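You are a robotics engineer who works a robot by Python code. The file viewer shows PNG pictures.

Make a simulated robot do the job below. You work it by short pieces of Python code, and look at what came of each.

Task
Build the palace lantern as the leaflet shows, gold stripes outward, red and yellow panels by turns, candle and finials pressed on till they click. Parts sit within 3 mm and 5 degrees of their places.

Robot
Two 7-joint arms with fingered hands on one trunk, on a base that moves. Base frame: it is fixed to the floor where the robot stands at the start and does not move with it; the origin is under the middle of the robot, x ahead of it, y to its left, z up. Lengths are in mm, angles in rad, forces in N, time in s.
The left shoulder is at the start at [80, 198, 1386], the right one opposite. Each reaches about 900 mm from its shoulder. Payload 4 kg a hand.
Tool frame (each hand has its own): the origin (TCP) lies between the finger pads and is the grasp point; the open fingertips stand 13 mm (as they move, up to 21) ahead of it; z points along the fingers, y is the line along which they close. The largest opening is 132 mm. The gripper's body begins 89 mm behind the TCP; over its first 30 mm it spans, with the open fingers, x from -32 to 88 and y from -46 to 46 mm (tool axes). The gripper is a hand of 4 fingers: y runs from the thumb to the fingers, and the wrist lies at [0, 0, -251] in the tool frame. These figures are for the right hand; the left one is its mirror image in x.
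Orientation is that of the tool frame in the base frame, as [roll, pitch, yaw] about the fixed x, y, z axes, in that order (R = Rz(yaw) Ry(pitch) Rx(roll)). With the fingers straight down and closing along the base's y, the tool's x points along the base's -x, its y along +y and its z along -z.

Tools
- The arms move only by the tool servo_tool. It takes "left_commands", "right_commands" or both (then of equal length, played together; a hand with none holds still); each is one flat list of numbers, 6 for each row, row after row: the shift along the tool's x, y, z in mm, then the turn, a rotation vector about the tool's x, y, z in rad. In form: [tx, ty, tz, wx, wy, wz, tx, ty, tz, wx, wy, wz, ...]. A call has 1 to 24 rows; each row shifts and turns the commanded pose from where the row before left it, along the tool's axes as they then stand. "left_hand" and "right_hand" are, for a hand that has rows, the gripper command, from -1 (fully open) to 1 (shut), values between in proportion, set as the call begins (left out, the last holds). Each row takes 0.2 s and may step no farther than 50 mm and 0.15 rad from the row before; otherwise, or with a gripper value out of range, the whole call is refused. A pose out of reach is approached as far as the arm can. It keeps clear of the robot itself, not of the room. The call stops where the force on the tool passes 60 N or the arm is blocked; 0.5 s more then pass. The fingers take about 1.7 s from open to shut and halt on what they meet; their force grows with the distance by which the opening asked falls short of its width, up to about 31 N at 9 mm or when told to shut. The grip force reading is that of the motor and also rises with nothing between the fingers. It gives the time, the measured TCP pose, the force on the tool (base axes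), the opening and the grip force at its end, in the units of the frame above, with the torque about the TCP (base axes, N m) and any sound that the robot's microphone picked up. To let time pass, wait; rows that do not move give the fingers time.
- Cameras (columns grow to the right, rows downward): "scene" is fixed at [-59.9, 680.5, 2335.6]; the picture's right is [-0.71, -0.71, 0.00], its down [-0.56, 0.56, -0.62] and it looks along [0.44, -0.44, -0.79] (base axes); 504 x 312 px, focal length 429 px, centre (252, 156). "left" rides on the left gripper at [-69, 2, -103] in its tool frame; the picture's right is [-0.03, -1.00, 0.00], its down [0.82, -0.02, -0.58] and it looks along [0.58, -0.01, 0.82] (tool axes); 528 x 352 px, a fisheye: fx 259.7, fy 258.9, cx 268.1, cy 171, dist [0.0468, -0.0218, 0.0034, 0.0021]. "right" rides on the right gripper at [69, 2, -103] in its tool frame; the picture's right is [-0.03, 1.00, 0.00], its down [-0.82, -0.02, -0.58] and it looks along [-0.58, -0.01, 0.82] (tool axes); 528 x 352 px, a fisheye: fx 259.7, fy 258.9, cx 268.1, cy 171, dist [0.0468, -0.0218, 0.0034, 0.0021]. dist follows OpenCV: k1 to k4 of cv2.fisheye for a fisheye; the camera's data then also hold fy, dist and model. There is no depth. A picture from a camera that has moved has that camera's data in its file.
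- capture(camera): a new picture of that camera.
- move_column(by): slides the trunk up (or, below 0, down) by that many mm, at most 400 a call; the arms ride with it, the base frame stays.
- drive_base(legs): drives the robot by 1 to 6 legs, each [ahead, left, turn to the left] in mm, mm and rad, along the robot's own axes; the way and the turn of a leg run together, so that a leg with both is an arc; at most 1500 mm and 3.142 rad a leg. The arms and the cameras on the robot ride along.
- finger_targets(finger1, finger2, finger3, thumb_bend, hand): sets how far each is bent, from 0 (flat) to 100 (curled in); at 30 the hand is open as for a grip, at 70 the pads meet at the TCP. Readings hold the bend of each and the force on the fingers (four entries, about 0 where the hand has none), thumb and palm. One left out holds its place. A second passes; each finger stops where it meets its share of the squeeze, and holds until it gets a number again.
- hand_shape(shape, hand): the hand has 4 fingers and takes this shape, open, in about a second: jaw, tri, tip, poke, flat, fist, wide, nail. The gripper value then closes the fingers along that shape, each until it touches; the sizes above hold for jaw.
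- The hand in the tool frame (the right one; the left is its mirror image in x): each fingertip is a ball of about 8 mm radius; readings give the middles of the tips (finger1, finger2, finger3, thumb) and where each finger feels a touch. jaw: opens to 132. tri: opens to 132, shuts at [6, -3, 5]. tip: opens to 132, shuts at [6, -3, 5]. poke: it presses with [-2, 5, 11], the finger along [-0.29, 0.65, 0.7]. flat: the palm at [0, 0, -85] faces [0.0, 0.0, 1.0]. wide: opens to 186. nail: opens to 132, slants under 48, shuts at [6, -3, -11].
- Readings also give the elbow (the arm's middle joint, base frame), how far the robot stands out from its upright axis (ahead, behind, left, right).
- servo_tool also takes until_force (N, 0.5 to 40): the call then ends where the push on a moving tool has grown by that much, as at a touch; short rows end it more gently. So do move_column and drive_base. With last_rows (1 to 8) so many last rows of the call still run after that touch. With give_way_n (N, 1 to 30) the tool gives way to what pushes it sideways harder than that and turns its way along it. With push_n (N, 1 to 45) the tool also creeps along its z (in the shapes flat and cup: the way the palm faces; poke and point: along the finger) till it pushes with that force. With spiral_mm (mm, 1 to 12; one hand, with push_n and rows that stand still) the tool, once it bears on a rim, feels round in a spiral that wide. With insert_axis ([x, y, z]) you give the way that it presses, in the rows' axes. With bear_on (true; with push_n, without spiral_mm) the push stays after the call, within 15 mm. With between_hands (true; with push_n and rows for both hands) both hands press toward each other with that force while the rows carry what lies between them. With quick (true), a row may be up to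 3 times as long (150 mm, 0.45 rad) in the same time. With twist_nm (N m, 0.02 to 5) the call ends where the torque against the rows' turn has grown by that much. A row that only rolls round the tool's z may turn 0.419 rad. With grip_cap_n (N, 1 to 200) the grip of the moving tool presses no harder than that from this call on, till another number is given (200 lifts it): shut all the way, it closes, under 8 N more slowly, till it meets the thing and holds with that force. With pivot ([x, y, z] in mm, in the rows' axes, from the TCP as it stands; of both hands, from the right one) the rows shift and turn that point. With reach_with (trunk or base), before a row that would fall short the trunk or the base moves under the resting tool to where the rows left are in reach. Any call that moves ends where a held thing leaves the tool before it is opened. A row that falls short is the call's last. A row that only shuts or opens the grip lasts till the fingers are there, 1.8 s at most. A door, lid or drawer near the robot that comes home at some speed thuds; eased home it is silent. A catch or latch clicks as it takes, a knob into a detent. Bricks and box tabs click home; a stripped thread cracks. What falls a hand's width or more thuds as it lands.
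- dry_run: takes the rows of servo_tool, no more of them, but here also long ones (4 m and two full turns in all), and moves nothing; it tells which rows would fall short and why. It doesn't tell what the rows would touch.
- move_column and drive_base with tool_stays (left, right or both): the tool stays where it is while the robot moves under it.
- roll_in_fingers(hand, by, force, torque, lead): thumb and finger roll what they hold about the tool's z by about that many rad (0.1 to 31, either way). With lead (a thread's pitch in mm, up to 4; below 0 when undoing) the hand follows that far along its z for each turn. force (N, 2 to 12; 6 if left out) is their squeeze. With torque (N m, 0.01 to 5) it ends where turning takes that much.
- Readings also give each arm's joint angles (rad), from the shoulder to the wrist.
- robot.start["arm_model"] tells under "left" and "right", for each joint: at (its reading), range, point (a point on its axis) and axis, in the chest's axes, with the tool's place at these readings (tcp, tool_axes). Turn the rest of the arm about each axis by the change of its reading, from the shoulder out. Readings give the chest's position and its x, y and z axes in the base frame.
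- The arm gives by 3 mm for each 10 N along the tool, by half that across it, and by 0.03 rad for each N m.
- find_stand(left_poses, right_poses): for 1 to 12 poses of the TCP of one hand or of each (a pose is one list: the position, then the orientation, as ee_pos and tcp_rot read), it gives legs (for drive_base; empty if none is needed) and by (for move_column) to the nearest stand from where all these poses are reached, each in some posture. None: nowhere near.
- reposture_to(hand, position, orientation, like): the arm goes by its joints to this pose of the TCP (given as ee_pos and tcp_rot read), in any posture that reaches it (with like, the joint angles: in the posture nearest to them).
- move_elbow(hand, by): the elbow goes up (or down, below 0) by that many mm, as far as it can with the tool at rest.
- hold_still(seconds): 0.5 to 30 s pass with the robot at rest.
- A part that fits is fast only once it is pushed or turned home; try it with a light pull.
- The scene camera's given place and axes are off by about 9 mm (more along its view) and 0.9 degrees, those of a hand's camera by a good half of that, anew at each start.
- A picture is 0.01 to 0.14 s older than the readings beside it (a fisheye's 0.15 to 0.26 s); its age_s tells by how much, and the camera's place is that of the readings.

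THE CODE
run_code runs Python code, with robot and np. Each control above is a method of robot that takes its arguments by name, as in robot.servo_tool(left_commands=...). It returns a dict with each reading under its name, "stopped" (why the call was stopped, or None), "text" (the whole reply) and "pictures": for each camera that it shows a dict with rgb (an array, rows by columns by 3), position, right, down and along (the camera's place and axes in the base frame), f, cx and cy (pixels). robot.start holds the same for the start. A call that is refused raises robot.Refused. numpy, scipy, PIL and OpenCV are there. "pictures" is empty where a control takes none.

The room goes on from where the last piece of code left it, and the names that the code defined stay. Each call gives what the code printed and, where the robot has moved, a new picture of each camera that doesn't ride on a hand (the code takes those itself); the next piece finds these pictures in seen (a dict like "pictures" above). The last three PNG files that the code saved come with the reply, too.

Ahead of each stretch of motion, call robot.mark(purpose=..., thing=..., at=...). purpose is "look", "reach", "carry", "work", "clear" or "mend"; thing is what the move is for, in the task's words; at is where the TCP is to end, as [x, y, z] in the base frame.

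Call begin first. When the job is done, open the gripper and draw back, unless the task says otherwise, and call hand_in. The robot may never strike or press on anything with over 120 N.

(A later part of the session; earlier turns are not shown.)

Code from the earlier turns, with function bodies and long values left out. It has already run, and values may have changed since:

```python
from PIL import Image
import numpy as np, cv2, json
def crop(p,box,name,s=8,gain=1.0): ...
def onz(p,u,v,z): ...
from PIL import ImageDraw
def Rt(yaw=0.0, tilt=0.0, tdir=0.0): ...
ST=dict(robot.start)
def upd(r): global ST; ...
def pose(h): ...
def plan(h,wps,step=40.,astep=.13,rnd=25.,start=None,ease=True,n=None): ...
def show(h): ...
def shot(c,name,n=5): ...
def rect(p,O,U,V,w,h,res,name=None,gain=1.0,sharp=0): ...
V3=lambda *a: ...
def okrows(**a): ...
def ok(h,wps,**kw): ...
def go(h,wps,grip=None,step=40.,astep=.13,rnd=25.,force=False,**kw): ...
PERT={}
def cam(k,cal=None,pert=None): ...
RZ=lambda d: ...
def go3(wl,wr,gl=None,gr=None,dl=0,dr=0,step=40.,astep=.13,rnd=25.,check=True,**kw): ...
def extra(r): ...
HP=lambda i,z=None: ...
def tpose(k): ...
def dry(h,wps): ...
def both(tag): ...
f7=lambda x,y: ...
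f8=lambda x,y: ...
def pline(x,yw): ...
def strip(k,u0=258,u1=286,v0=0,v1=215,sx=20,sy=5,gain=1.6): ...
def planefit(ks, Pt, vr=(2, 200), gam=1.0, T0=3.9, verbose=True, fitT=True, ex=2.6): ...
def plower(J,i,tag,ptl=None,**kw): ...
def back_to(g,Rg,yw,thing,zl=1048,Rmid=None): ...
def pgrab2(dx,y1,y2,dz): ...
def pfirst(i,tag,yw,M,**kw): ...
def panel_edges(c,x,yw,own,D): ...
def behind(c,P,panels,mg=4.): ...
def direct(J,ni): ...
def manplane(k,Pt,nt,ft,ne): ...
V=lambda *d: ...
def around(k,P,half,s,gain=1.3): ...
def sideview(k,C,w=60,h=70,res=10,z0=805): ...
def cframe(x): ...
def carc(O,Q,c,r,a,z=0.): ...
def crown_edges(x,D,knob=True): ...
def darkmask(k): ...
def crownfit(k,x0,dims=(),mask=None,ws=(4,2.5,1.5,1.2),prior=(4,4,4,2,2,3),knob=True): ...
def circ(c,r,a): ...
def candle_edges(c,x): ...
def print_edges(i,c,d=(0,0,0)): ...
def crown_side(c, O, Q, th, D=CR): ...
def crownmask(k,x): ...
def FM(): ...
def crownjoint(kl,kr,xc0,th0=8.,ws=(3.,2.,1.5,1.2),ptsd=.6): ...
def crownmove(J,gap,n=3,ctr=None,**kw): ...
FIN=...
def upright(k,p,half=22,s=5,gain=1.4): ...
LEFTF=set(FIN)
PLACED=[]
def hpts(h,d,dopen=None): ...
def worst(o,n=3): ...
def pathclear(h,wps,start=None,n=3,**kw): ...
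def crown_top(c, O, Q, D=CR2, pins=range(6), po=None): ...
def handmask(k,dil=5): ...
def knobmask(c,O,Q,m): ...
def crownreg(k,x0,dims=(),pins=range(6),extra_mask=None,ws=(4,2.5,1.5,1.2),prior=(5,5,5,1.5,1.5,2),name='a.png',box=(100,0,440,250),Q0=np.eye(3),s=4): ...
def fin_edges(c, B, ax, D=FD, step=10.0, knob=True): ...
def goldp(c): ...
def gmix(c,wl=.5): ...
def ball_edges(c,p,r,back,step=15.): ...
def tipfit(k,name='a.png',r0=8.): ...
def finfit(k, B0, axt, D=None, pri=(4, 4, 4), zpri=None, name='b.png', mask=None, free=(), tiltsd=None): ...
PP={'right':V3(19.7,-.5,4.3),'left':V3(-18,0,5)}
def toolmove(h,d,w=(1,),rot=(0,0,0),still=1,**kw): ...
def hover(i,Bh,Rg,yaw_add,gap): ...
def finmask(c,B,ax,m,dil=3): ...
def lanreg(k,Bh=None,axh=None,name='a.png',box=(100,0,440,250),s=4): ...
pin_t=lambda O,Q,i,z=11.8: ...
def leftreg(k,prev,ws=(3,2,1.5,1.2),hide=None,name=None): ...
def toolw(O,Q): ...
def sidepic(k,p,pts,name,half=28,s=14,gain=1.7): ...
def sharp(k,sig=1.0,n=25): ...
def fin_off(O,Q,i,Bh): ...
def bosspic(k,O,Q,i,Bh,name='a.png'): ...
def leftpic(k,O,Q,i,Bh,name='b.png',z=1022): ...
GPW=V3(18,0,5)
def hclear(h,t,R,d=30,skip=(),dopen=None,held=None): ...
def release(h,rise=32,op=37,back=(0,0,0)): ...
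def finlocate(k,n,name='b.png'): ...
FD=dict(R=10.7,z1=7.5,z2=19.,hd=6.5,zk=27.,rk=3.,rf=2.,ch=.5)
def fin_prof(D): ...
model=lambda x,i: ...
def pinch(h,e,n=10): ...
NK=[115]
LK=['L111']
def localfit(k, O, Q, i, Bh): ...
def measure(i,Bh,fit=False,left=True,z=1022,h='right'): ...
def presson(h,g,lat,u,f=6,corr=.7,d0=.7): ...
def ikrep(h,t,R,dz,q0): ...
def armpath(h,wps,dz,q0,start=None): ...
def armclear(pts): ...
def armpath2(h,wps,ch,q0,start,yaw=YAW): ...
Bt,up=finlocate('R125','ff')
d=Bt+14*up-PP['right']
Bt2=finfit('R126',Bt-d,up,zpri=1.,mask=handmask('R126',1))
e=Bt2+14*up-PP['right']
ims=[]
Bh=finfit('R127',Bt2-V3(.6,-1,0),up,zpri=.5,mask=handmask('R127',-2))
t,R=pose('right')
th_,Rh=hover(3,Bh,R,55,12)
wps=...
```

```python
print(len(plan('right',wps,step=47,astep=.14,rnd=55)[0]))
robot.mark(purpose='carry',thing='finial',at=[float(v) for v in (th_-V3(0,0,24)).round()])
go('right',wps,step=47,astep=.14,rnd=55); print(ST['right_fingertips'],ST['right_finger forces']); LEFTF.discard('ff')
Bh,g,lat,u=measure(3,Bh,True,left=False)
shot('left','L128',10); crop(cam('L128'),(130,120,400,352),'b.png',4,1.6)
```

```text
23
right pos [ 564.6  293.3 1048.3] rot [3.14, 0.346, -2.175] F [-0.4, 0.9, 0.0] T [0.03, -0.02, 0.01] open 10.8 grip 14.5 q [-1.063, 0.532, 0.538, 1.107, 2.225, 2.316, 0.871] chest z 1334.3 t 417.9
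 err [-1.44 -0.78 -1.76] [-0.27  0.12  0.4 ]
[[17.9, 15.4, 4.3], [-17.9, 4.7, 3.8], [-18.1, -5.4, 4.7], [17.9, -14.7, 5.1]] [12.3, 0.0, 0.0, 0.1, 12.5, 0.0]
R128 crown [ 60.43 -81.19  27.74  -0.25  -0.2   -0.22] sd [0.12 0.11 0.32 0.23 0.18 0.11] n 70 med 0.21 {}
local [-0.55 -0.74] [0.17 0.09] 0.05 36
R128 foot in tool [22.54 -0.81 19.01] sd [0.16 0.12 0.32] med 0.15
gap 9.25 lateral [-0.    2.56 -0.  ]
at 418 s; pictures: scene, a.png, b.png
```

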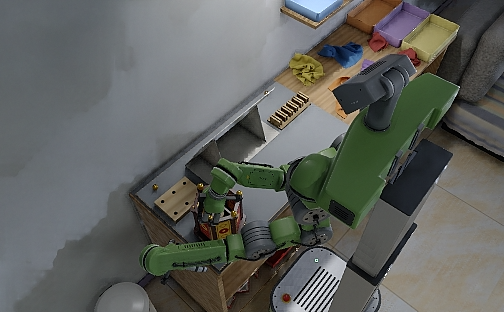

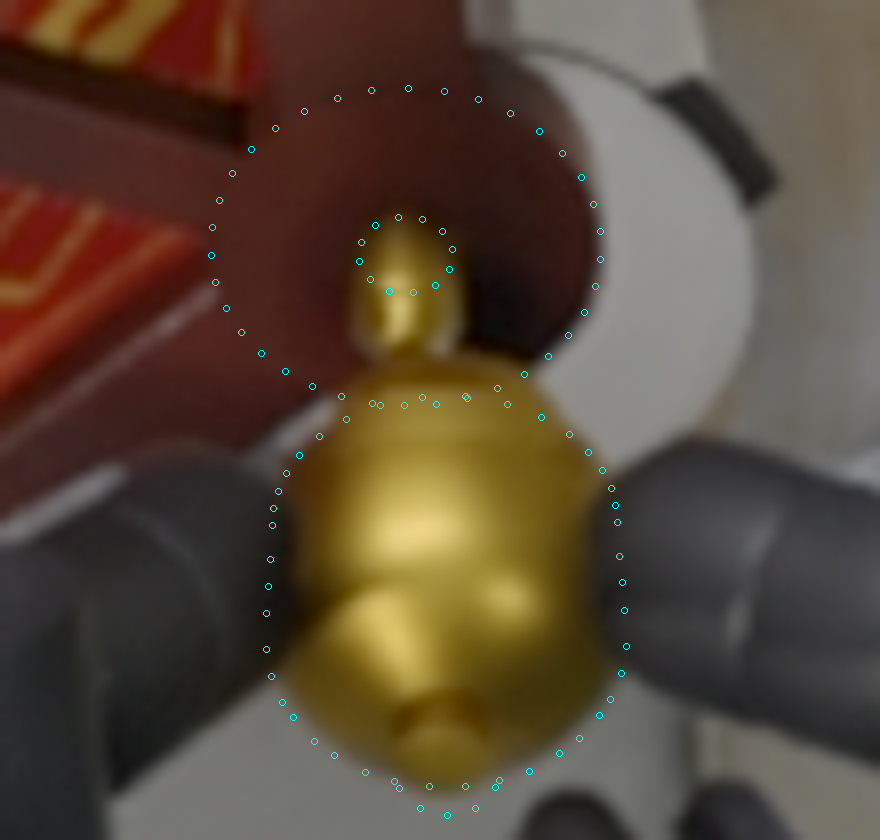

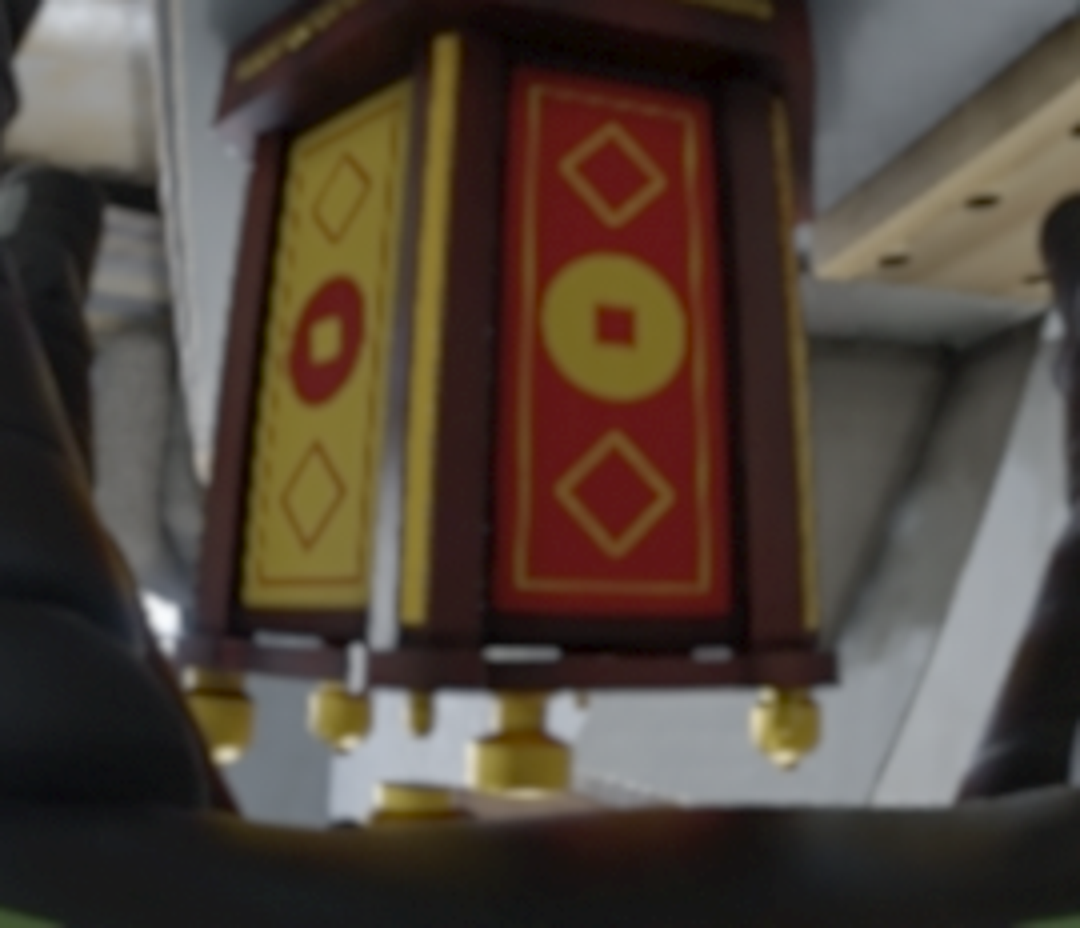

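```python
PERT['L128']=PERT[LK[0]].copy(); c=cam('L128'); ks=sharp('L128')
def footview(k,i,z=1018,name='b.png'):
    ks=sharp(k); im=sidepic(ks,HP(i,z),[],None,22,18,1.3); dr=ImageDraw.Draw(im)
    for j in range(-20,21,2): dr.line([((j+22)*18,0),((j+22)*18,16 if j%10 else 34)],fill=(0,255,255)); dr.line([(0,(j+22)*18),(16 if j%10 else 34,(j+22)*18)],fill=(0,255,255))
    im.save(name); v=HP(i,z)-cam(k)['position']; e=np.cross(v,[0,0,1.]); return e/np.linalg.norm(e)
e_=footview('L128',3); t,R=pose('right'); print(e_,R.T@e_,lat@(R.T@e_))
```

```text
[-0.98 -0.22  0.  ] [ 0.69  0.68 -0.25] 1.740805907680725
at 418 s; pictures: b.png
```

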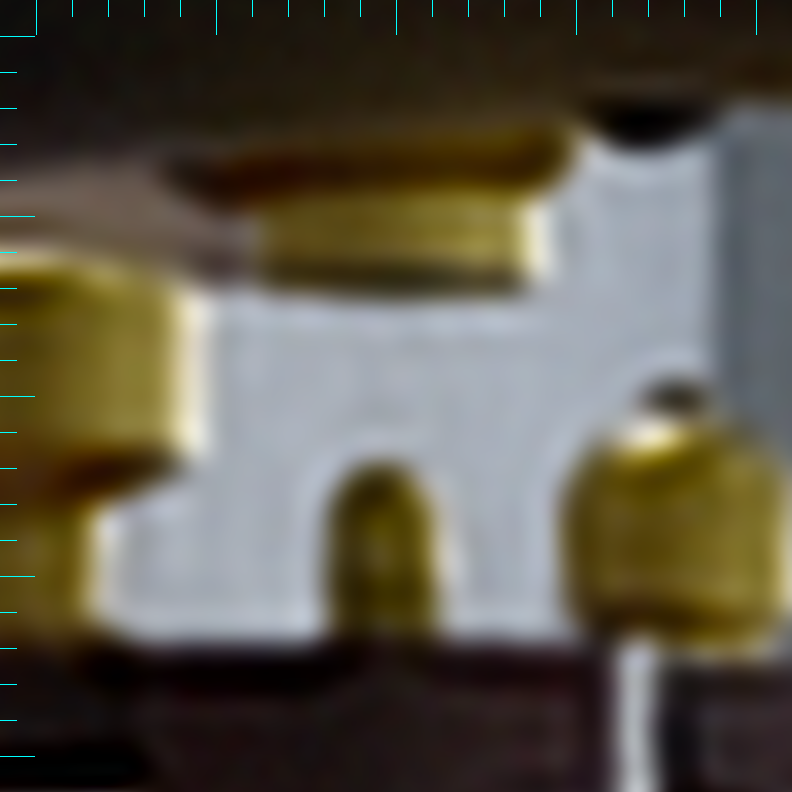

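```python
_fp=fin_prof
def fin_prof(D): return np.r_[[(D['rf'],0)],_fp(D)] if D['rf']>5 else _fp(D)
FD['rf']=7.7
O,Q=lanreg('R128',Bh,name=None); O=localfit('R128',O,Q,3,Bh)
B=finfit('R128',V3(22,-.8,18.8),-Q[:,2],zpri=.3,mask=handmask('R128',-2),name='b.png'); g,lat,u=fin_off(O,Q,3,B); print(lat@(R.T@e_))
B7=finfit('R127',V3(23,-.8,18.8),up,zpri=.5,mask=handmask('R127',-2),name='a.png')
```

```text
R128 crown [ 60.26 -81.24  28.01  -0.17  -0.17  -0.04] sd [0.14 0.13 0.34 0.25 0.19 0.13] n 65 med 0.18 {}
local [-0.22 -0.51] [0.19 0.09] 0.07 35
R128 foot in tool [22.3  -1.32 18.83] sd [0.19 0.13 0.35] med 0.38
gap 9.56 lateral [ 0.46  2.02 -0.17]
1.733628878694121
R127 foot in tool [23.08 -0.91 19.04] sd [0.39 0.2  0.63] med 0.21
at 418 s; pictures: b.png, a.png
```

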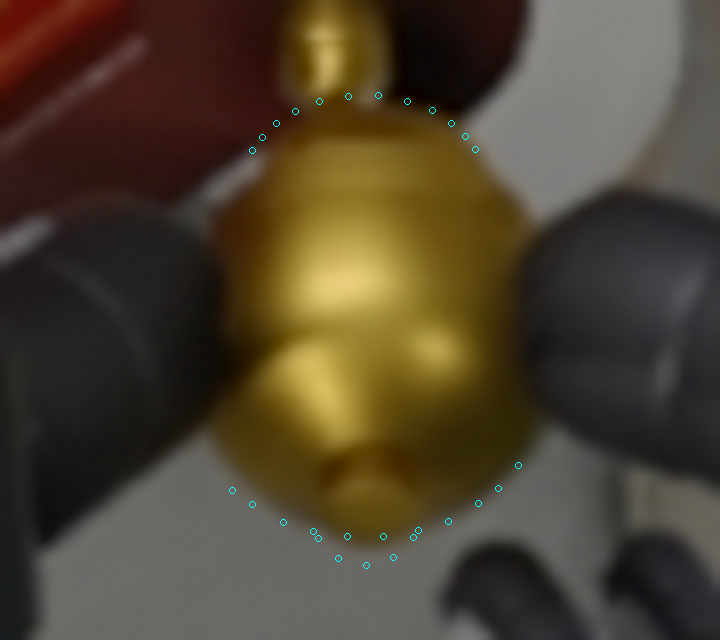

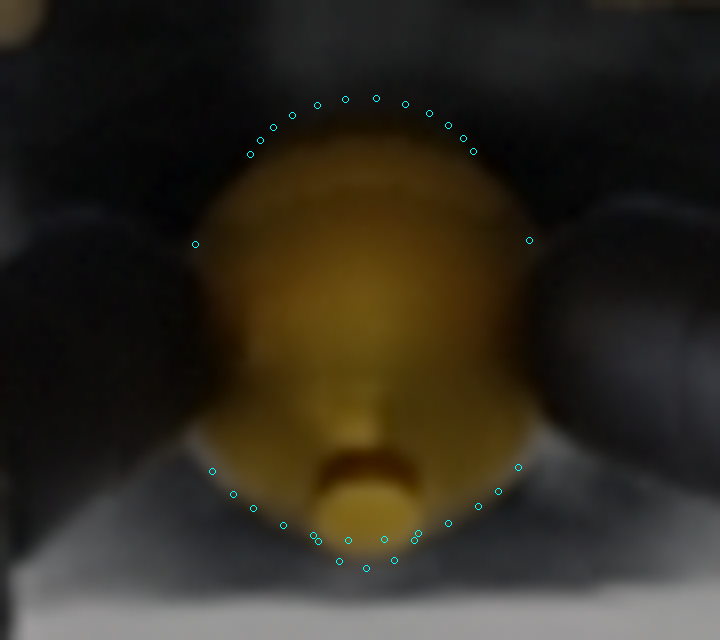

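```python
Bh=V3(20.9,-.8,19.2); g,lat,u=fin_off(O,Q,3,Bh)
toolmove('right',-lat*.85-(g-3.)*u,(2,1))
Bh,g,lat,u=measure(3,Bh,left=False)
shot('left','L129',10); PERT['L129']=PERT['L128'].copy(); footview('L129',3); print(lat@(R.T@e_))
```

```text
gap 9.68 lateral [-0.9   2.54  0.32]
right pos [ 566.1  290.1 1040.2] rot [3.14, 0.346, -2.175] F [0.1, 0.6, 0.8] T [-0.01, -0.02, 0.01] open 10.8 grip 14.7 q [-1.058, 0.518, 0.531, 1.121, 2.239, 2.302, 0.876] chest z 1335.2 t 419.7
R129 crown [ 56.85 -77.97  22.01   0.32  -0.02   0.1 ] sd [0.1  0.09 0.24 0.17 0.19 0.1 ] n 61 med 0.21 {}
local [-0.05 -0.42] [0.2  0.09] 0.09 32
gap 3.47 lateral [ 0.47 -0.72 -0.18]
-0.11823655706671393
at 420 s; pictures: scene, a.png, b.png
```

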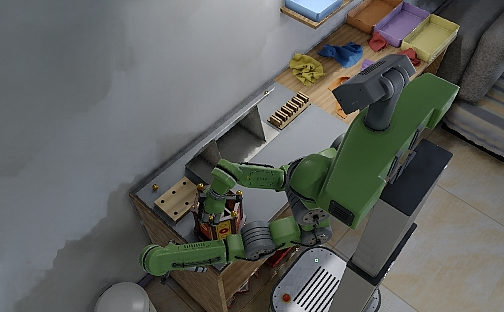

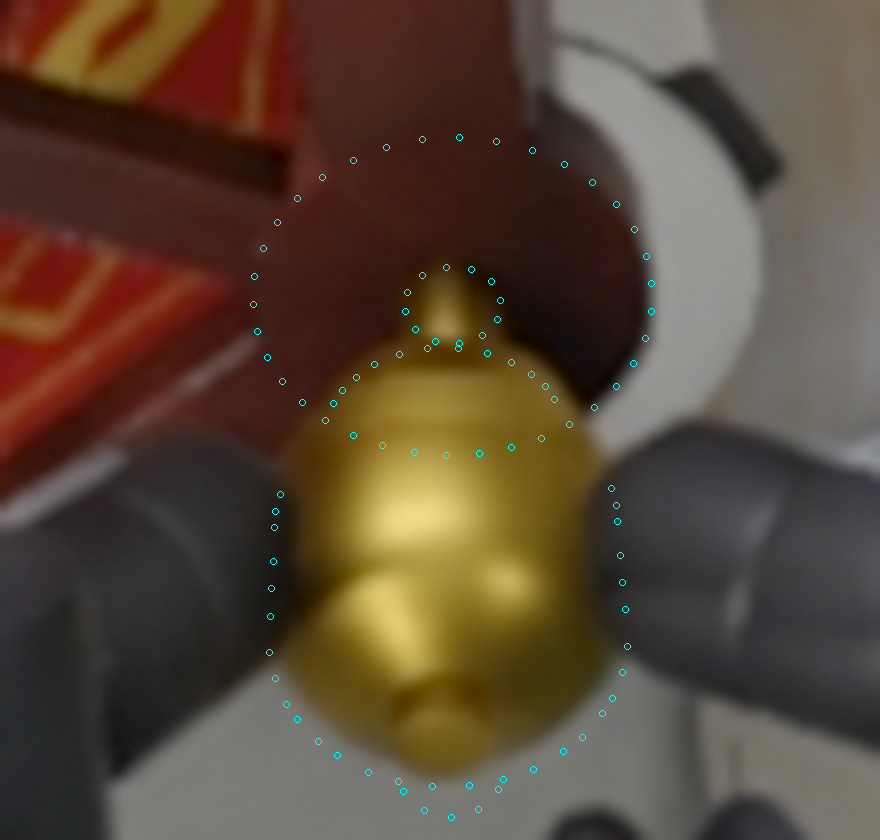

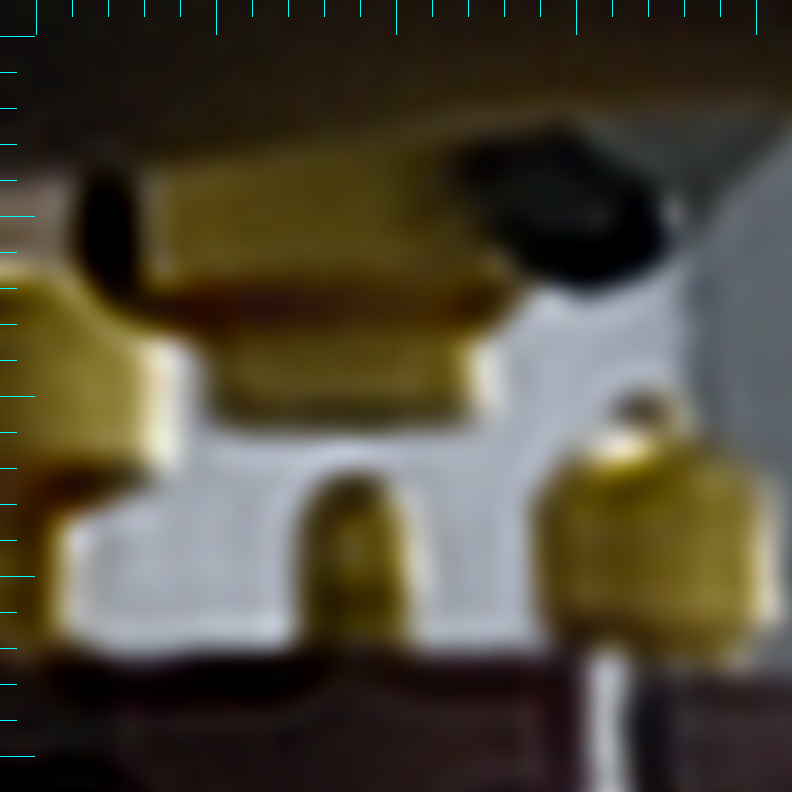

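```python
r=presson('right',g,lat,u,corr=.7)
_=measure(3,Bh,left=False)
shot('left','L130',10); PERT['L130']=PERT['L128'].copy(); footview('L130',3,z=1012)
```

```text
right pos [ 564.6  291.3 1028.2] rot [-3.141, 0.346, -2.175] F [0.0, -0.4, 1.1] T [-0.04, 0.03, 0.01] open 10.9 grip 14.7 q [-1.059, 0.511, 0.506, 1.129, 2.264, 2.264, 0.904] chest z 1335.1 t 422.4
stopped in row 11 (right hand): the force on the tool changed by as much as was asked; the commanded pose now lies on the row's line, as far along as the tool got | heard: snap [12.7, 0.0, 0.1, 0.0, 13.3, 0.1]
R130 crown [ 52.39 -78.22  10.39   0.16   0.04   0.3 ] sd [0.1  0.1  0.24 0.2  0.21 0.1 ] n 49 med 0.27 {}
local [-0.4 -0.5] [0.38 0.24] 0.0 21
gap -9.34 lateral [ 1.16 -0.3  -0.42]
at 422 s; pictures: scene, a.png, b.png
```

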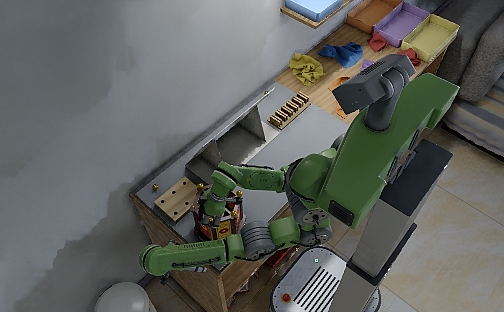

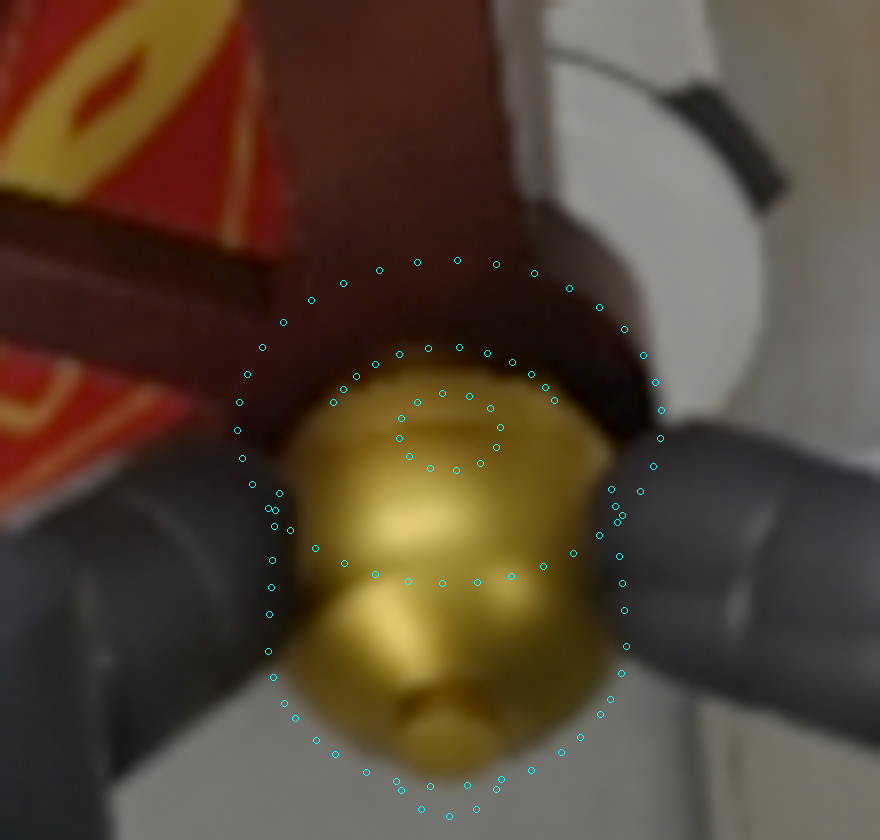

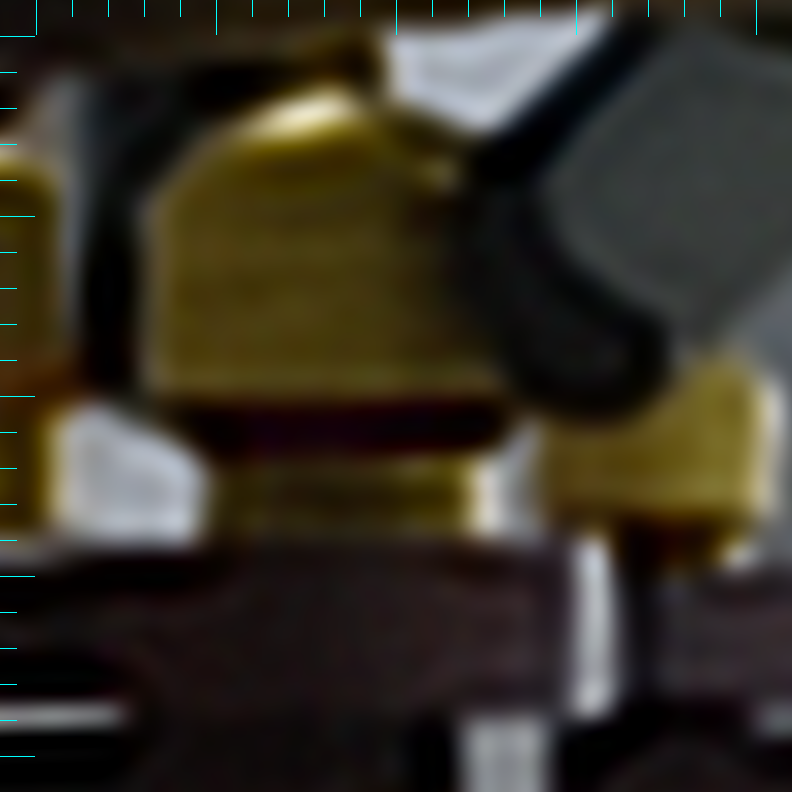

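```python
PLACED.append(3); release('right',36)
t,R=pose('right'); pre=[(t+V3(6,-30,12),R),(V3(640,60,1075),R),(V3(660,-200,1030),Rt(25,24,25))]
for dz in(70,90,110):
  for tl in(24,28,32):
    for yw in(0,-6):
        Rg=Rt(yw,tl,yw); tg=FIN['fe']-Rg@GPW
        s=dry('right',pre+[(V3(740,-440,990),Rg),(tg+V3(-12,0,45+dz),Rg),(tg+V3(6,0,dz-6),Rg)])
        P,Rr=hpts('right',26); W=tg+P@Rg.T
        print(dz,tl,yw,'xmax %.0f'%(W[:,0]+Rr+(W[:,1]+446)*.035).max(),worst({k:v for k,v in hclear('right',tg,Rg,26,skip=('fe',)).items() if k not in('counter','wall')},1),s[:150])
```

```text
right pos [ 564.2  292.2 1063.2] rot [-3.142, 0.349, -2.178] F [0.5, 0.4, 0.9] T [0.0, -0.04, 0.02] open 37.5 grip 0.0 q [-1.061, 0.536, 0.572, 1.1, 2.189, 2.372, 0.831] chest z 1335.2 t 424.7
[[18.5, 26.9, 5.0], [-18.0, 26.0, 4.9], [-18.2, -25.9, 4.6], [18.7, -25.9, 4.7]] [0.1, 0.0, 0.0, 0.1, 0.1, 0.2]
70 24 0 xmax 1019 [('prack', 35)] right hand would fall short: row 6 (row 6: joint 5 at its end (1 is at the shoulder); short by 38.0 mm and 0.0 rad; the last pose is in reach with the
70 24 -6 xmax 1021 [('prack', 33)] right hand would fall short: row 6 (row 6: joint 5 at its end (1 is at the shoulder); short by 23.0 mm and 0.0 rad; the last pose is in reach with the
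70 28 0 xmax 1018 [('prack', 27)] right hand would fall short: row 6 (row 6: joint 5 at its end (1 is at the shoulder); short by 46.0 mm and 0.0 rad; another posture of the arm reaches
70 28 -6 xmax 1020 [('prack', 24)] right hand would fall short: row 6 (row 6: joint 5 at its end (1 is at the shoulder); short by 22.0 mm and 0.0 rad; another posture of the arm reaches
70 32 0 xmax 1017 [('prack', 19)] right hand would fall short: row 5, 6 (row 5: joint 5 at its end (1 is at the shoulder); short by 11.0 mm and 0.0 rad; another posture of the arm reac
70 32 -6 xmax 1019 [('prack', 16)] right hand would fall short: row 6 (row 6: joint 5 at its end (1 is at the shoulder); short by 33.0 mm and 0.0 rad; another posture of the arm reaches
90 24 0 xmax 1019 [('prack', 35)] right hand would fall short: row 6 (row 6: joint 5 at its end (1 is at the shoulder); short by 26.0 mm and 0.0 rad; the last pose is in reach with the
90 24 -6 xmax 1021 [('prack', 33)] right hand would fall short: row 6 (row 6: joint 5 at its end (1 is at the shoulder); short by 10.0 mm and 0.0 rad; the last pose is in reach with the
90 28 0 xmax 1018 [('prack', 27)] right hand would fall short: row 6 (row 6: joint 5 at its end (1 is at the shoulder); short by 33.0 mm and 0.0 rad; another posture of the arm reaches
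90 28 -6 xmax 1020 [('prack', 24)] right hand would fall short: row 6 (row 6: joint 5 at its end (1 is at the shoulder); short by 8.0 mm and 0.0 rad; another posture of the arm reaches 
90 32 0 xmax 1017 [('prack', 19)] right hand would fall short: row 6 (row 6: joint 5 at its end (1 is at the shoulder); short by 50.0 mm and 0.0 rad; another posture of the arm reaches
90 32 -6 xmax 1019 [('prack', 16)] right hand would fall short: row 6 (row 6: joint 5 at its end (1 is at the shoulder); short by 11.0 mm and 0.017 rad; another posture of the arm reach
110 24 0 xmax 1019 [('prack', 35)] right hand would fall short: row 6 (row 6: joint 5 at its end (1 is at the shoulder); short by 15.0 mm and 0.0 rad; another posture of the arm reaches
110 24 -6 xmax 1021 [('prack', 33)] every row is in reach
110 28 0 xmax 1018 [('prack', 27)] right hand would fall short: row 6 (row 6: joint 5 at its end (1 is at the shoulder); short by 19.0 mm and 0.0 rad; another posture of the arm reaches
110 28 -6 xmax 1020 [('prack', 24)] every row is in reach
110 32 0 xmax 1017 [('prack', 19)] right hand would fall short: row 6 (row 6: joint 5 at its end (1 is at the shoulder); short by 35.0 mm and 0.0 rad; another posture of the arm reaches
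110 32 -6 xmax 1019 [('prack', 16)] every row is in reach
at 425 s; pictures: scene
```

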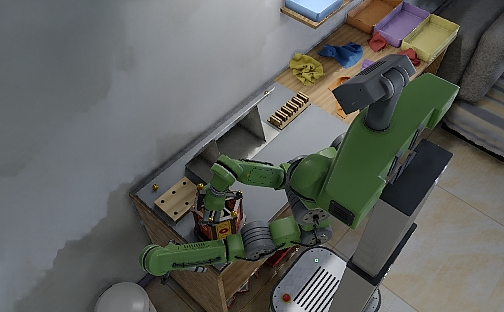

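```python
DZ=120; Rg=Rt(-5,27,-5); tg=FIN['fe']-Rg@GPW; hv=tg-46*Rg[:,2]+V3(0,0,DZ)
wr=pre+[(V3(745,-445,1005),Rg),(hv,Rg)]
print(dry('right',wr+[(tg+V3(5,0,DZ-5),Rg)]),hv)
tl_,Rl=pose('left'); wl=[(tl_+V3(0,8,35),Rl)]
print(dry('left',wl),len(plan('right',wr,step=47,astep=.14,rnd=65)[0]),ok('right',wr,step=47,astep=.14,rnd=65),pathclear('right',wr,d=26,n=5))
q=armpath('right',wr,0,np.array(ST['right_joint angles'])); q=armpath('right',[(tg,Rg)],-DZ,q,start=(hv-V3(0,0,DZ),Rg))
print(ST['stands out'],ST['robot x, y, heading'])
```

```text
every row is in reach [ 969.51 -445.68  997.61]
every row is in reach 22 True [('p3', 22), ('knob', 24), ('p1', 30), ('p2', 41), ('wall', 43)]
 maxerr 0.0 margin 0.04 lantern 208 leaf 165 q [0.4  0.84 0.17 0.86 2.73 1.69 0.83] elbow [ 569. -341. 1166.] wrist [ 856. -436. 1222.]
 maxerr 0.0 margin 0.03 lantern 444 leaf 102 q [0.39 1.   0.01 0.66 2.84 1.44 0.92] elbow [ 584. -344. 1066.] wrist [ 877. -438. 1061.]
[470.0, 275.0, 616.0, 288.0] [197.5, -65.2, 0.08]
at 425 s; pictures: scene
```

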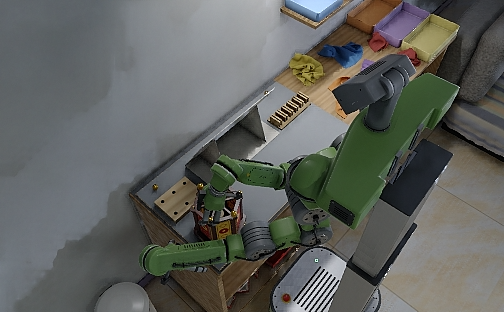

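```python
robot.mark(purpose='reach',thing='finial',at=[float(v) for v in tg.round()])
go3(wl,wr,step=47,astep=.14,rnd=65,dl=6); t,R=pose('right')
if np.linalg.norm(t-hv)<10 and t[0]<hv[0]+8:
    r=upd(robot.move_column(by=-DZ)); extra(r); show('right'); show('left')
FD['rf']=2.
shot('right','R131'); NK[0]=132; crop(cam('R131'),(0,0,528,352),'a.png',2,1.3); Bt,up=finlocate('R131','fe'); d=Bt+14*up-PP['right']; print(d)
```

```text
left pos [549.  409.4 969.7] rot [3.138, -0.522, -1.255] F [-0.4, 0.4, -0.8] T [0.01, 0.02, 0.0] open 132.1 grip 0.0 q [0.932, -0.12, 1.532, 0.321, 2.344, 2.8, -1.794] chest z 1332.3 t 430.2
 err [ 1.6 -0.4 -0.1] [0. 0. 0.]
right pos [ 968.5 -446.6  997.7] rot [3.14, 0.471, 3.054] F [-0.6, -0.1, 0.0] T [-0.01, 0.04, -0.02] open 37.5 grip 0.1 q [0.403, 0.812, 0.199, 0.888, 2.721, 1.73, 0.817] chest z 1332.3 t 430.2
 err [-1.01 -0.92  0.09] [0.08 0.01 0.02]
right pos [ 968.7 -448.9  877.1] rot [3.14, 0.471, 3.054] F [-0.5, -0.6, -0.7] T [-0.01, 0.02, 0.01] open 37.5 grip 0.1 q [0.403, 0.817, 0.19, 0.892, 2.723, 1.728, 0.817] chest z 1213.3 t 432.2
left pos [549.1 411.2 850.3] rot [3.138, -0.522, -1.255] F [-0.2, -0.6, 0.0] T [-0.02, -0.03, -0.01] open 132.1 grip 0.0 q [0.932, -0.119, 1.527, 0.325, 2.347, 2.796, -1.792] chest z 1213.3 t 432.2
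R131 foot in tool [22.93  2.37 65.11] sd [0.26 0.07 0.69] med 0.17
world [ 976.84 -445.23  810.38]
[-3.13  2.9  47.14]
at 432 s; pictures: scene, a.png, b.png
```

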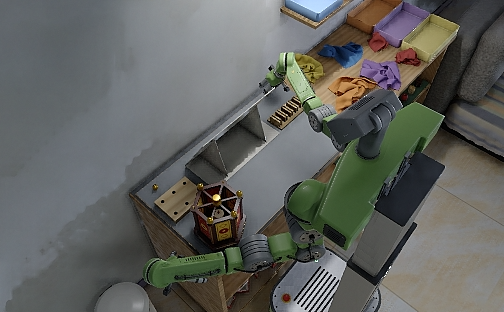

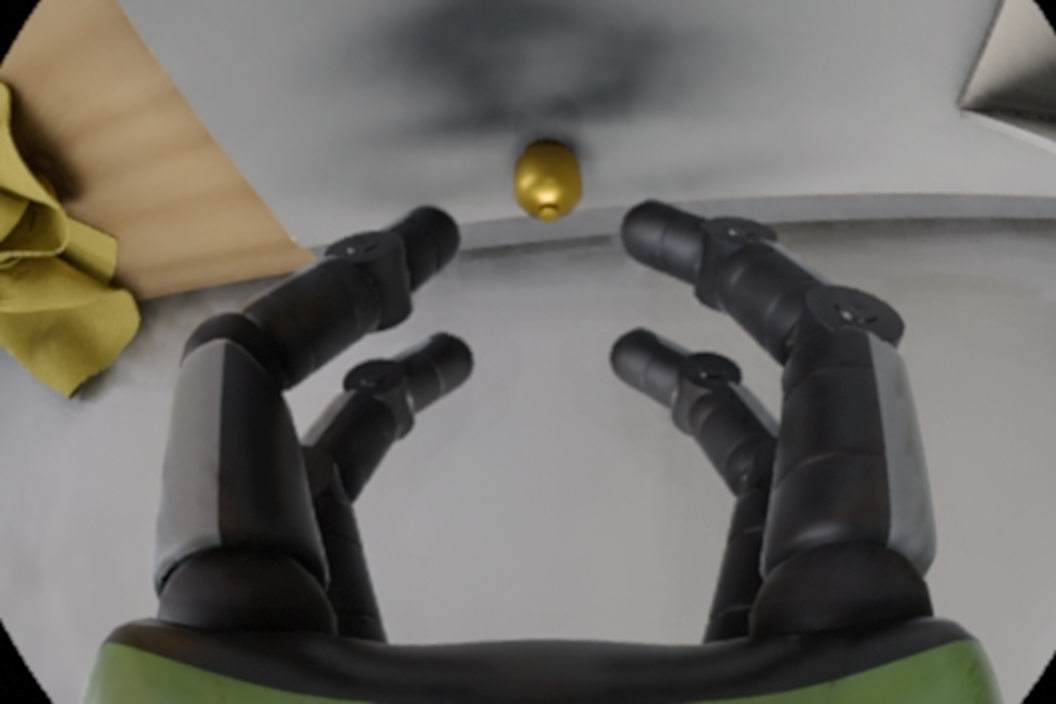

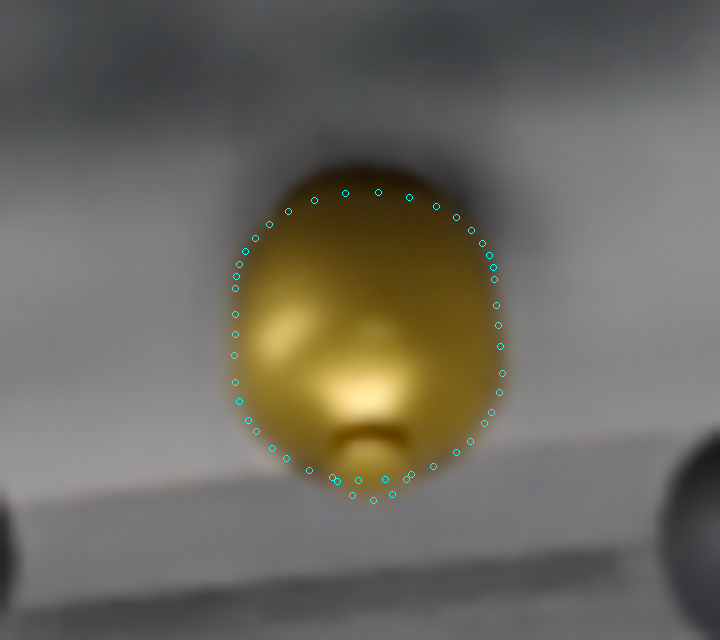

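```python
c=cam('R131'); print([onz(c,u_/2,v_/2,810).round() for u_,v_ in((490,221),(490,246),(490,254),(600,208),(600,235),(600,242))])
d2=d+V3(1.6,0,-1.); t,R=tpose('R131'); P,Rr=hpts('right',26); W=t+R@d2+P@R.T; print('xmax',(W[:,0]+Rr).max(),okrows(right_commands=[float(v) for v in np.r_[d2,0,0,0]]))
r=toolmove('right',d2,(1,)*8,until_force=4)
shot('right','R132'); NK[0]=133; Bt2=finfit('R132',Bt-d2,up,zpri=1.,mask=handmask('R132',1)); e=Bt2+14*up-PP['right']; print('pinch error',e); crop(cam('R132'),(130,30,400,280),'a.png',4,1.3)
```

```text
[array([1010., -470.,  810.]), array([1025., -473.,  810.]), array([1030., -474.,  810.]), array([1007., -428.,  810.]), array([1023., -428.,  810.]), array([1028., -428.,  810.])]
xmax 1018.9857475883177 True
right pos [ 993.4 -445.4  838.2] rot [3.141, 0.47, 3.055] F [-0.3, 0.2, -0.6] T [-0.02, 0.0, 0.0] open 37.5 grip 0.1 q [0.387, 0.969, 0.037, 0.693, 2.824, 1.471, 0.915] chest z 1213.3 t 434.6
R132 foot in tool [26.87 -1.43 16.38] sd [0.22 0.06 0.46] med 0.17
pinch error [ 0.81 -0.89 -1.59]
at 435 s; pictures: scene, b.png, a.png
```

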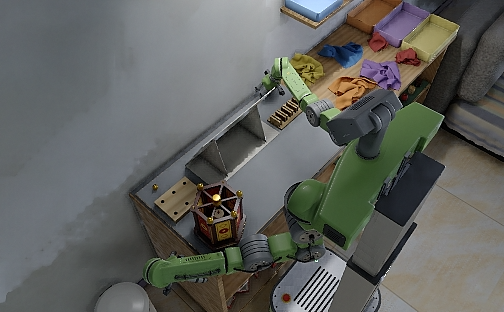

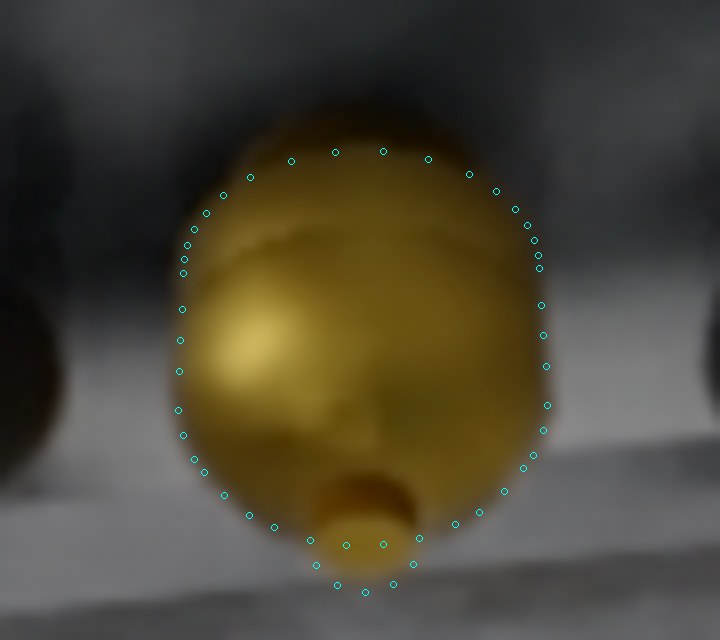

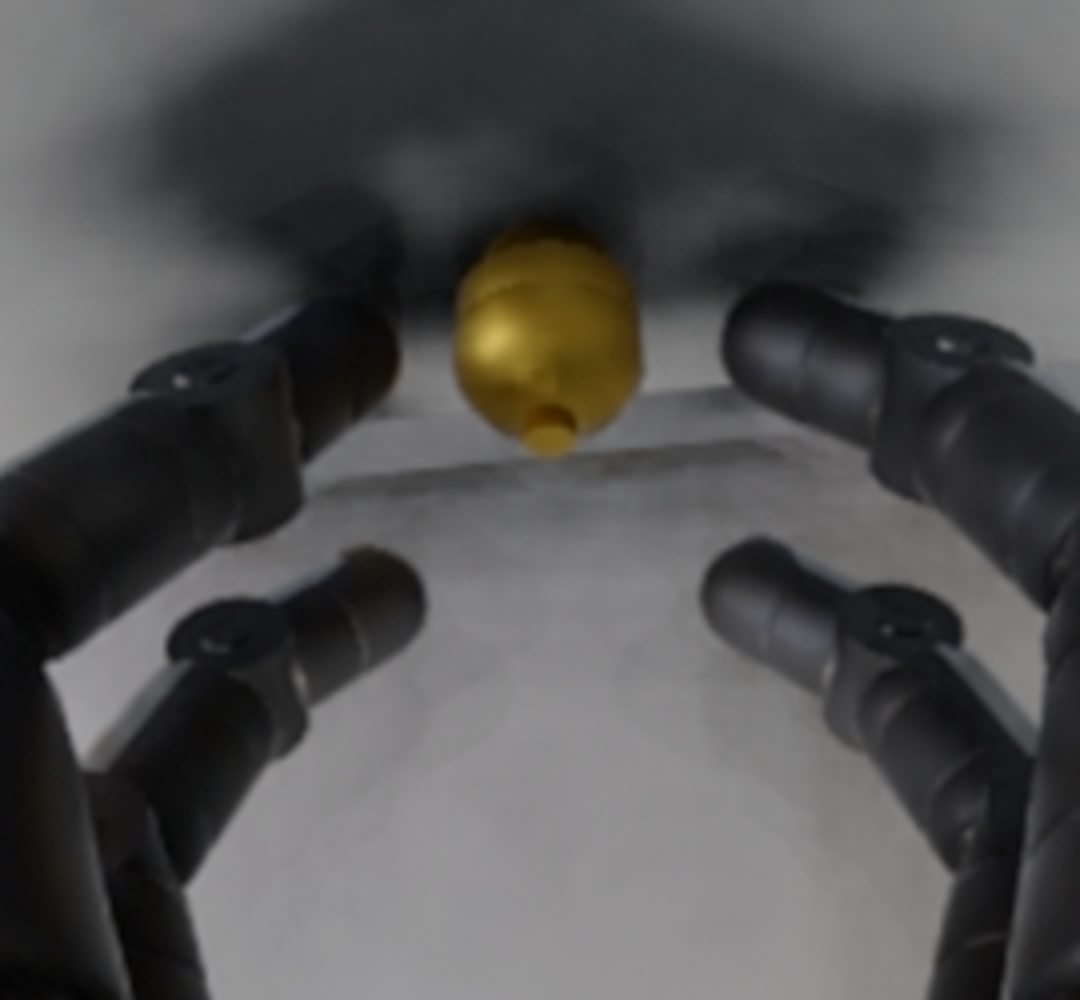

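```python
pinch('right',(.8,-.9,-1.4),n=11)
shot('right','R133'); NK[0]=134; Bh=finfit('R133',Bt2-V3(.8,-.8,-1.),up,zpri=.5,mask=handmask('R133',-2)); crop(cam('R133'),(130,30,400,280),'a.png',4,1.3)
```

```text
{'left_mean force': [-0.06, 0.01, 0.08], 'right_mean force': [-0.26, 0.11, 0.05]} []
right pos [ 991.1 -447.9  838.5] rot [3.138, 0.471, 3.054] F [-0.1, -0.6, -0.6] T [0.01, 0.01, -0.01] open 10.6 grip 14.3 q [0.391, 0.955, 0.047, 0.71, 2.82, 1.487, 0.906] chest z 1213.3 t 437.7
[[18.3, 16.5, 4.9], [-17.5, 5.1, 4.2], [-18.1, -4.4, 4.2], [18.4, -14.9, 4.5]] [13.5, 0.0, 0.1, 0.1, 13.4, 0.0] [[17.6, 11.0, 5.3], None, None, [18.2, -9.4, 5.0]]
R133 foot in tool [24.83 -0.19 17.39] sd [0.3  0.14 0.55] med 0.19
at 438 s; pictures: scene, b.png, a.png
```

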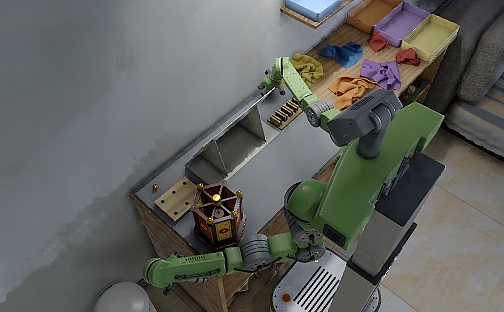

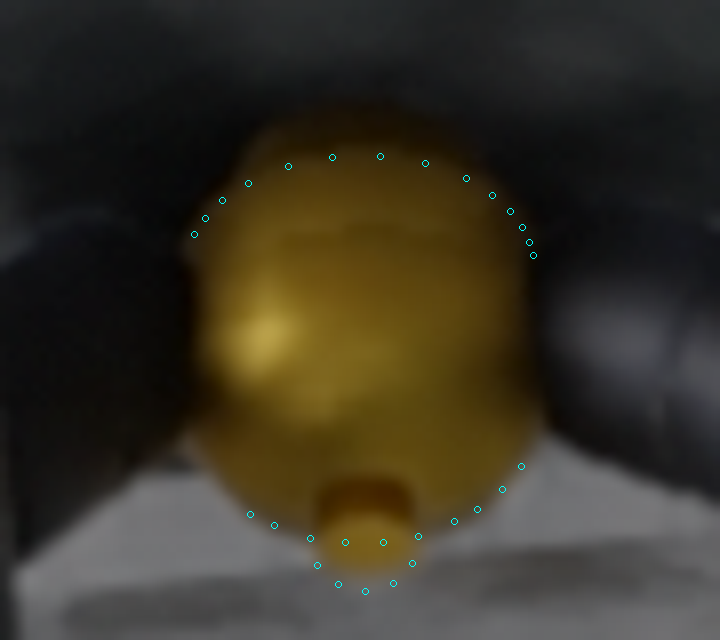

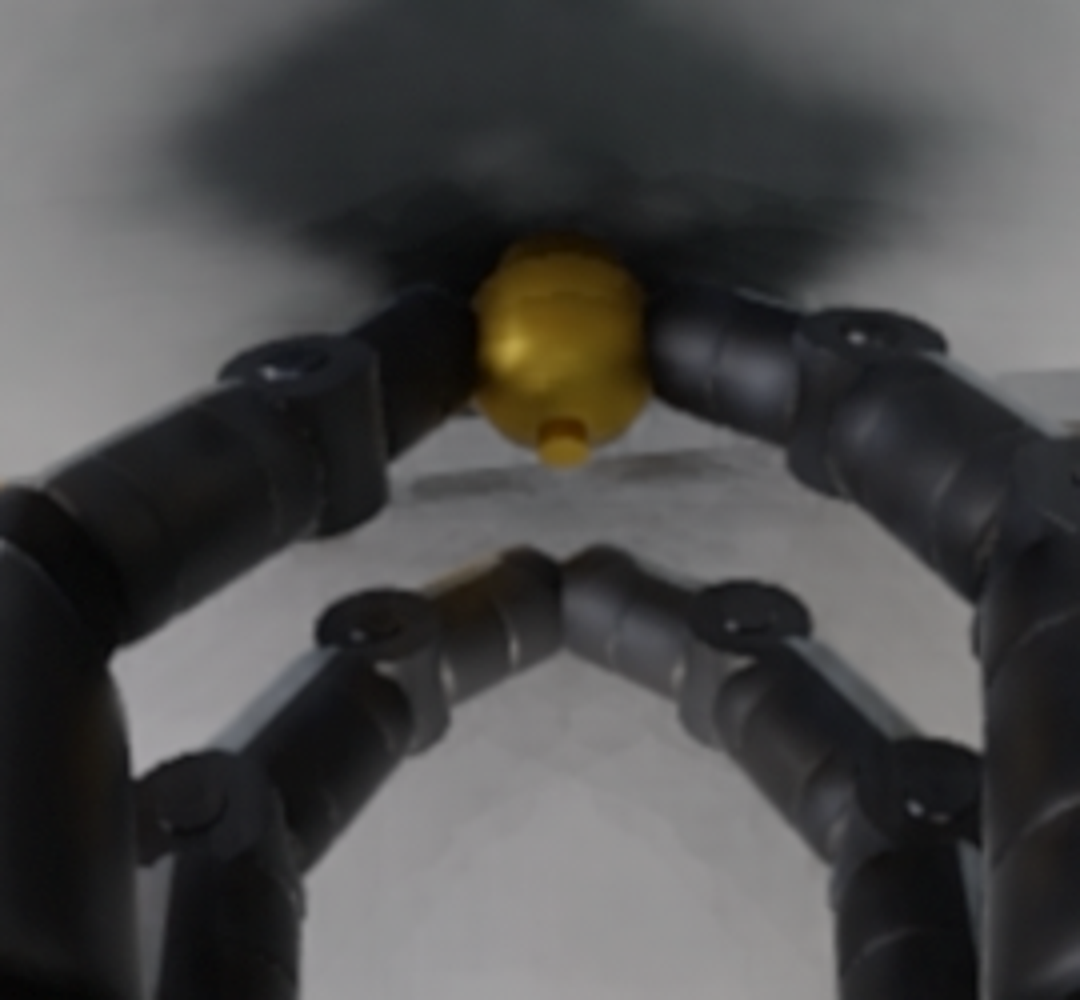

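```python
t,R=pose('right'); th_,Rh=hover(0,Bh,R,58,12)
robot.mark(purpose='carry',thing='finial',at=[float(v) for v in (th_-V3(0,0,23)).round()])
r=upd(robot.move_column(by=95)); extra(r); show('right'); print(ST['right_finger forces']); LEFTF.discard('fe')
t,R=pose('right')
wps=[(V3(715,-440,965),R),(V3(660,-130,1035),RZ(38)@R),(th_+V3(-6,-30,20),Rh),(th_+V3(0,0,12),Rh),(th_,Rh)]
kw=dict(step=47,astep=.14,rnd=60); okk=ok('right',wps,**kw); pc=pathclear('right',wps,d=16,skip=('fe',),held=Bh+14*up,n=6); print(len(plan('right',wps,**kw)[0]),okk,dry('right',wps),pc)
```

```text
right pos [ 990.5 -444.7  933.4] rot [3.141, 0.469, 3.055] F [-0.3, 0.3, 0.4] T [-0.01, -0.01, 0.03] open 10.6 grip 15.3 q [0.391, 0.948, 0.066, 0.702, 2.819, 1.489, 0.906] chest z 1307.5 t 439.4
[13.4, 0.0, 0.1, 0.0, 13.6, 0.0]
20 True every row is in reach [('p0', 11), ('wall', 23), ('lantern', 24), ('p5', 43), ('knob', 45), ('p1', 48)]
at 439 s; pictures: scene
```

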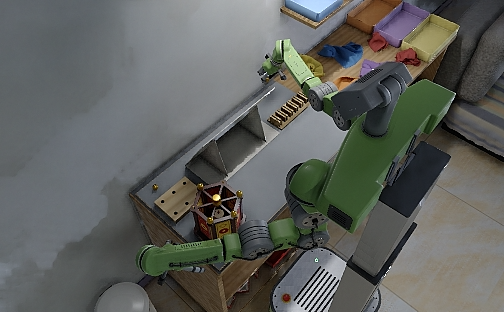

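```python
go('right',wps,**kw); print(ST['right_fingertips'],ST['right_finger forces'])
FD['rf']=7.7; Bh=V3(24.4,-.1,17.6)
Bh,g,lat,u=measure(0,Bh,False,left=False)
shot('left','L134',10); PERT['L134']=PERT['L128'].copy(); e_=footview('L134',0); t,R=pose('right'); print(R.T@e_,lat@(R.T@e_),cam('L134')['position']); crop(cam('L134'),(130,120,400,352),'c.png',4,1.6)
```

```text
right pos [ 661.   147.4 1050.2] rot [3.135, 0.47, -2.225] F [0.3, 0.6, -0.8] T [0.0, 0.0, -0.02] open 10.5 grip 14.5 q [-0.73, 0.22, 0.721, 1.459, 2.211, 2.506, 0.508] chest z 1308.0 t 444.7
 err [ 3.56 -1.43 -1.06] [ 0.05  0.16 -0.39]
[[18.3, 16.5, 4.9], [-17.5, 5.1, 4.2], [-18.1, -4.4, 4.2], [18.4, -14.9, 4.5]] [13.4, 0.0, 0.0, 0.0, 13.4, 0.0]
R134 crown [10.08 80.4  50.46  0.04 -0.24  0.26] sd [0.09 0.13 0.21 0.17 0.21 0.09] n 81 med 0.23 {}
local [-0.98  0.35] [0.11 0.08] 0.05 40
gap 10.65 lateral [-1.11 -1.5   0.55]
[ 0.75  0.54 -0.38] -1.8518961647667729 [ 509.92  514.36 1000.34]
at 445 s; pictures: scene, a.png, b.png, c.png
```

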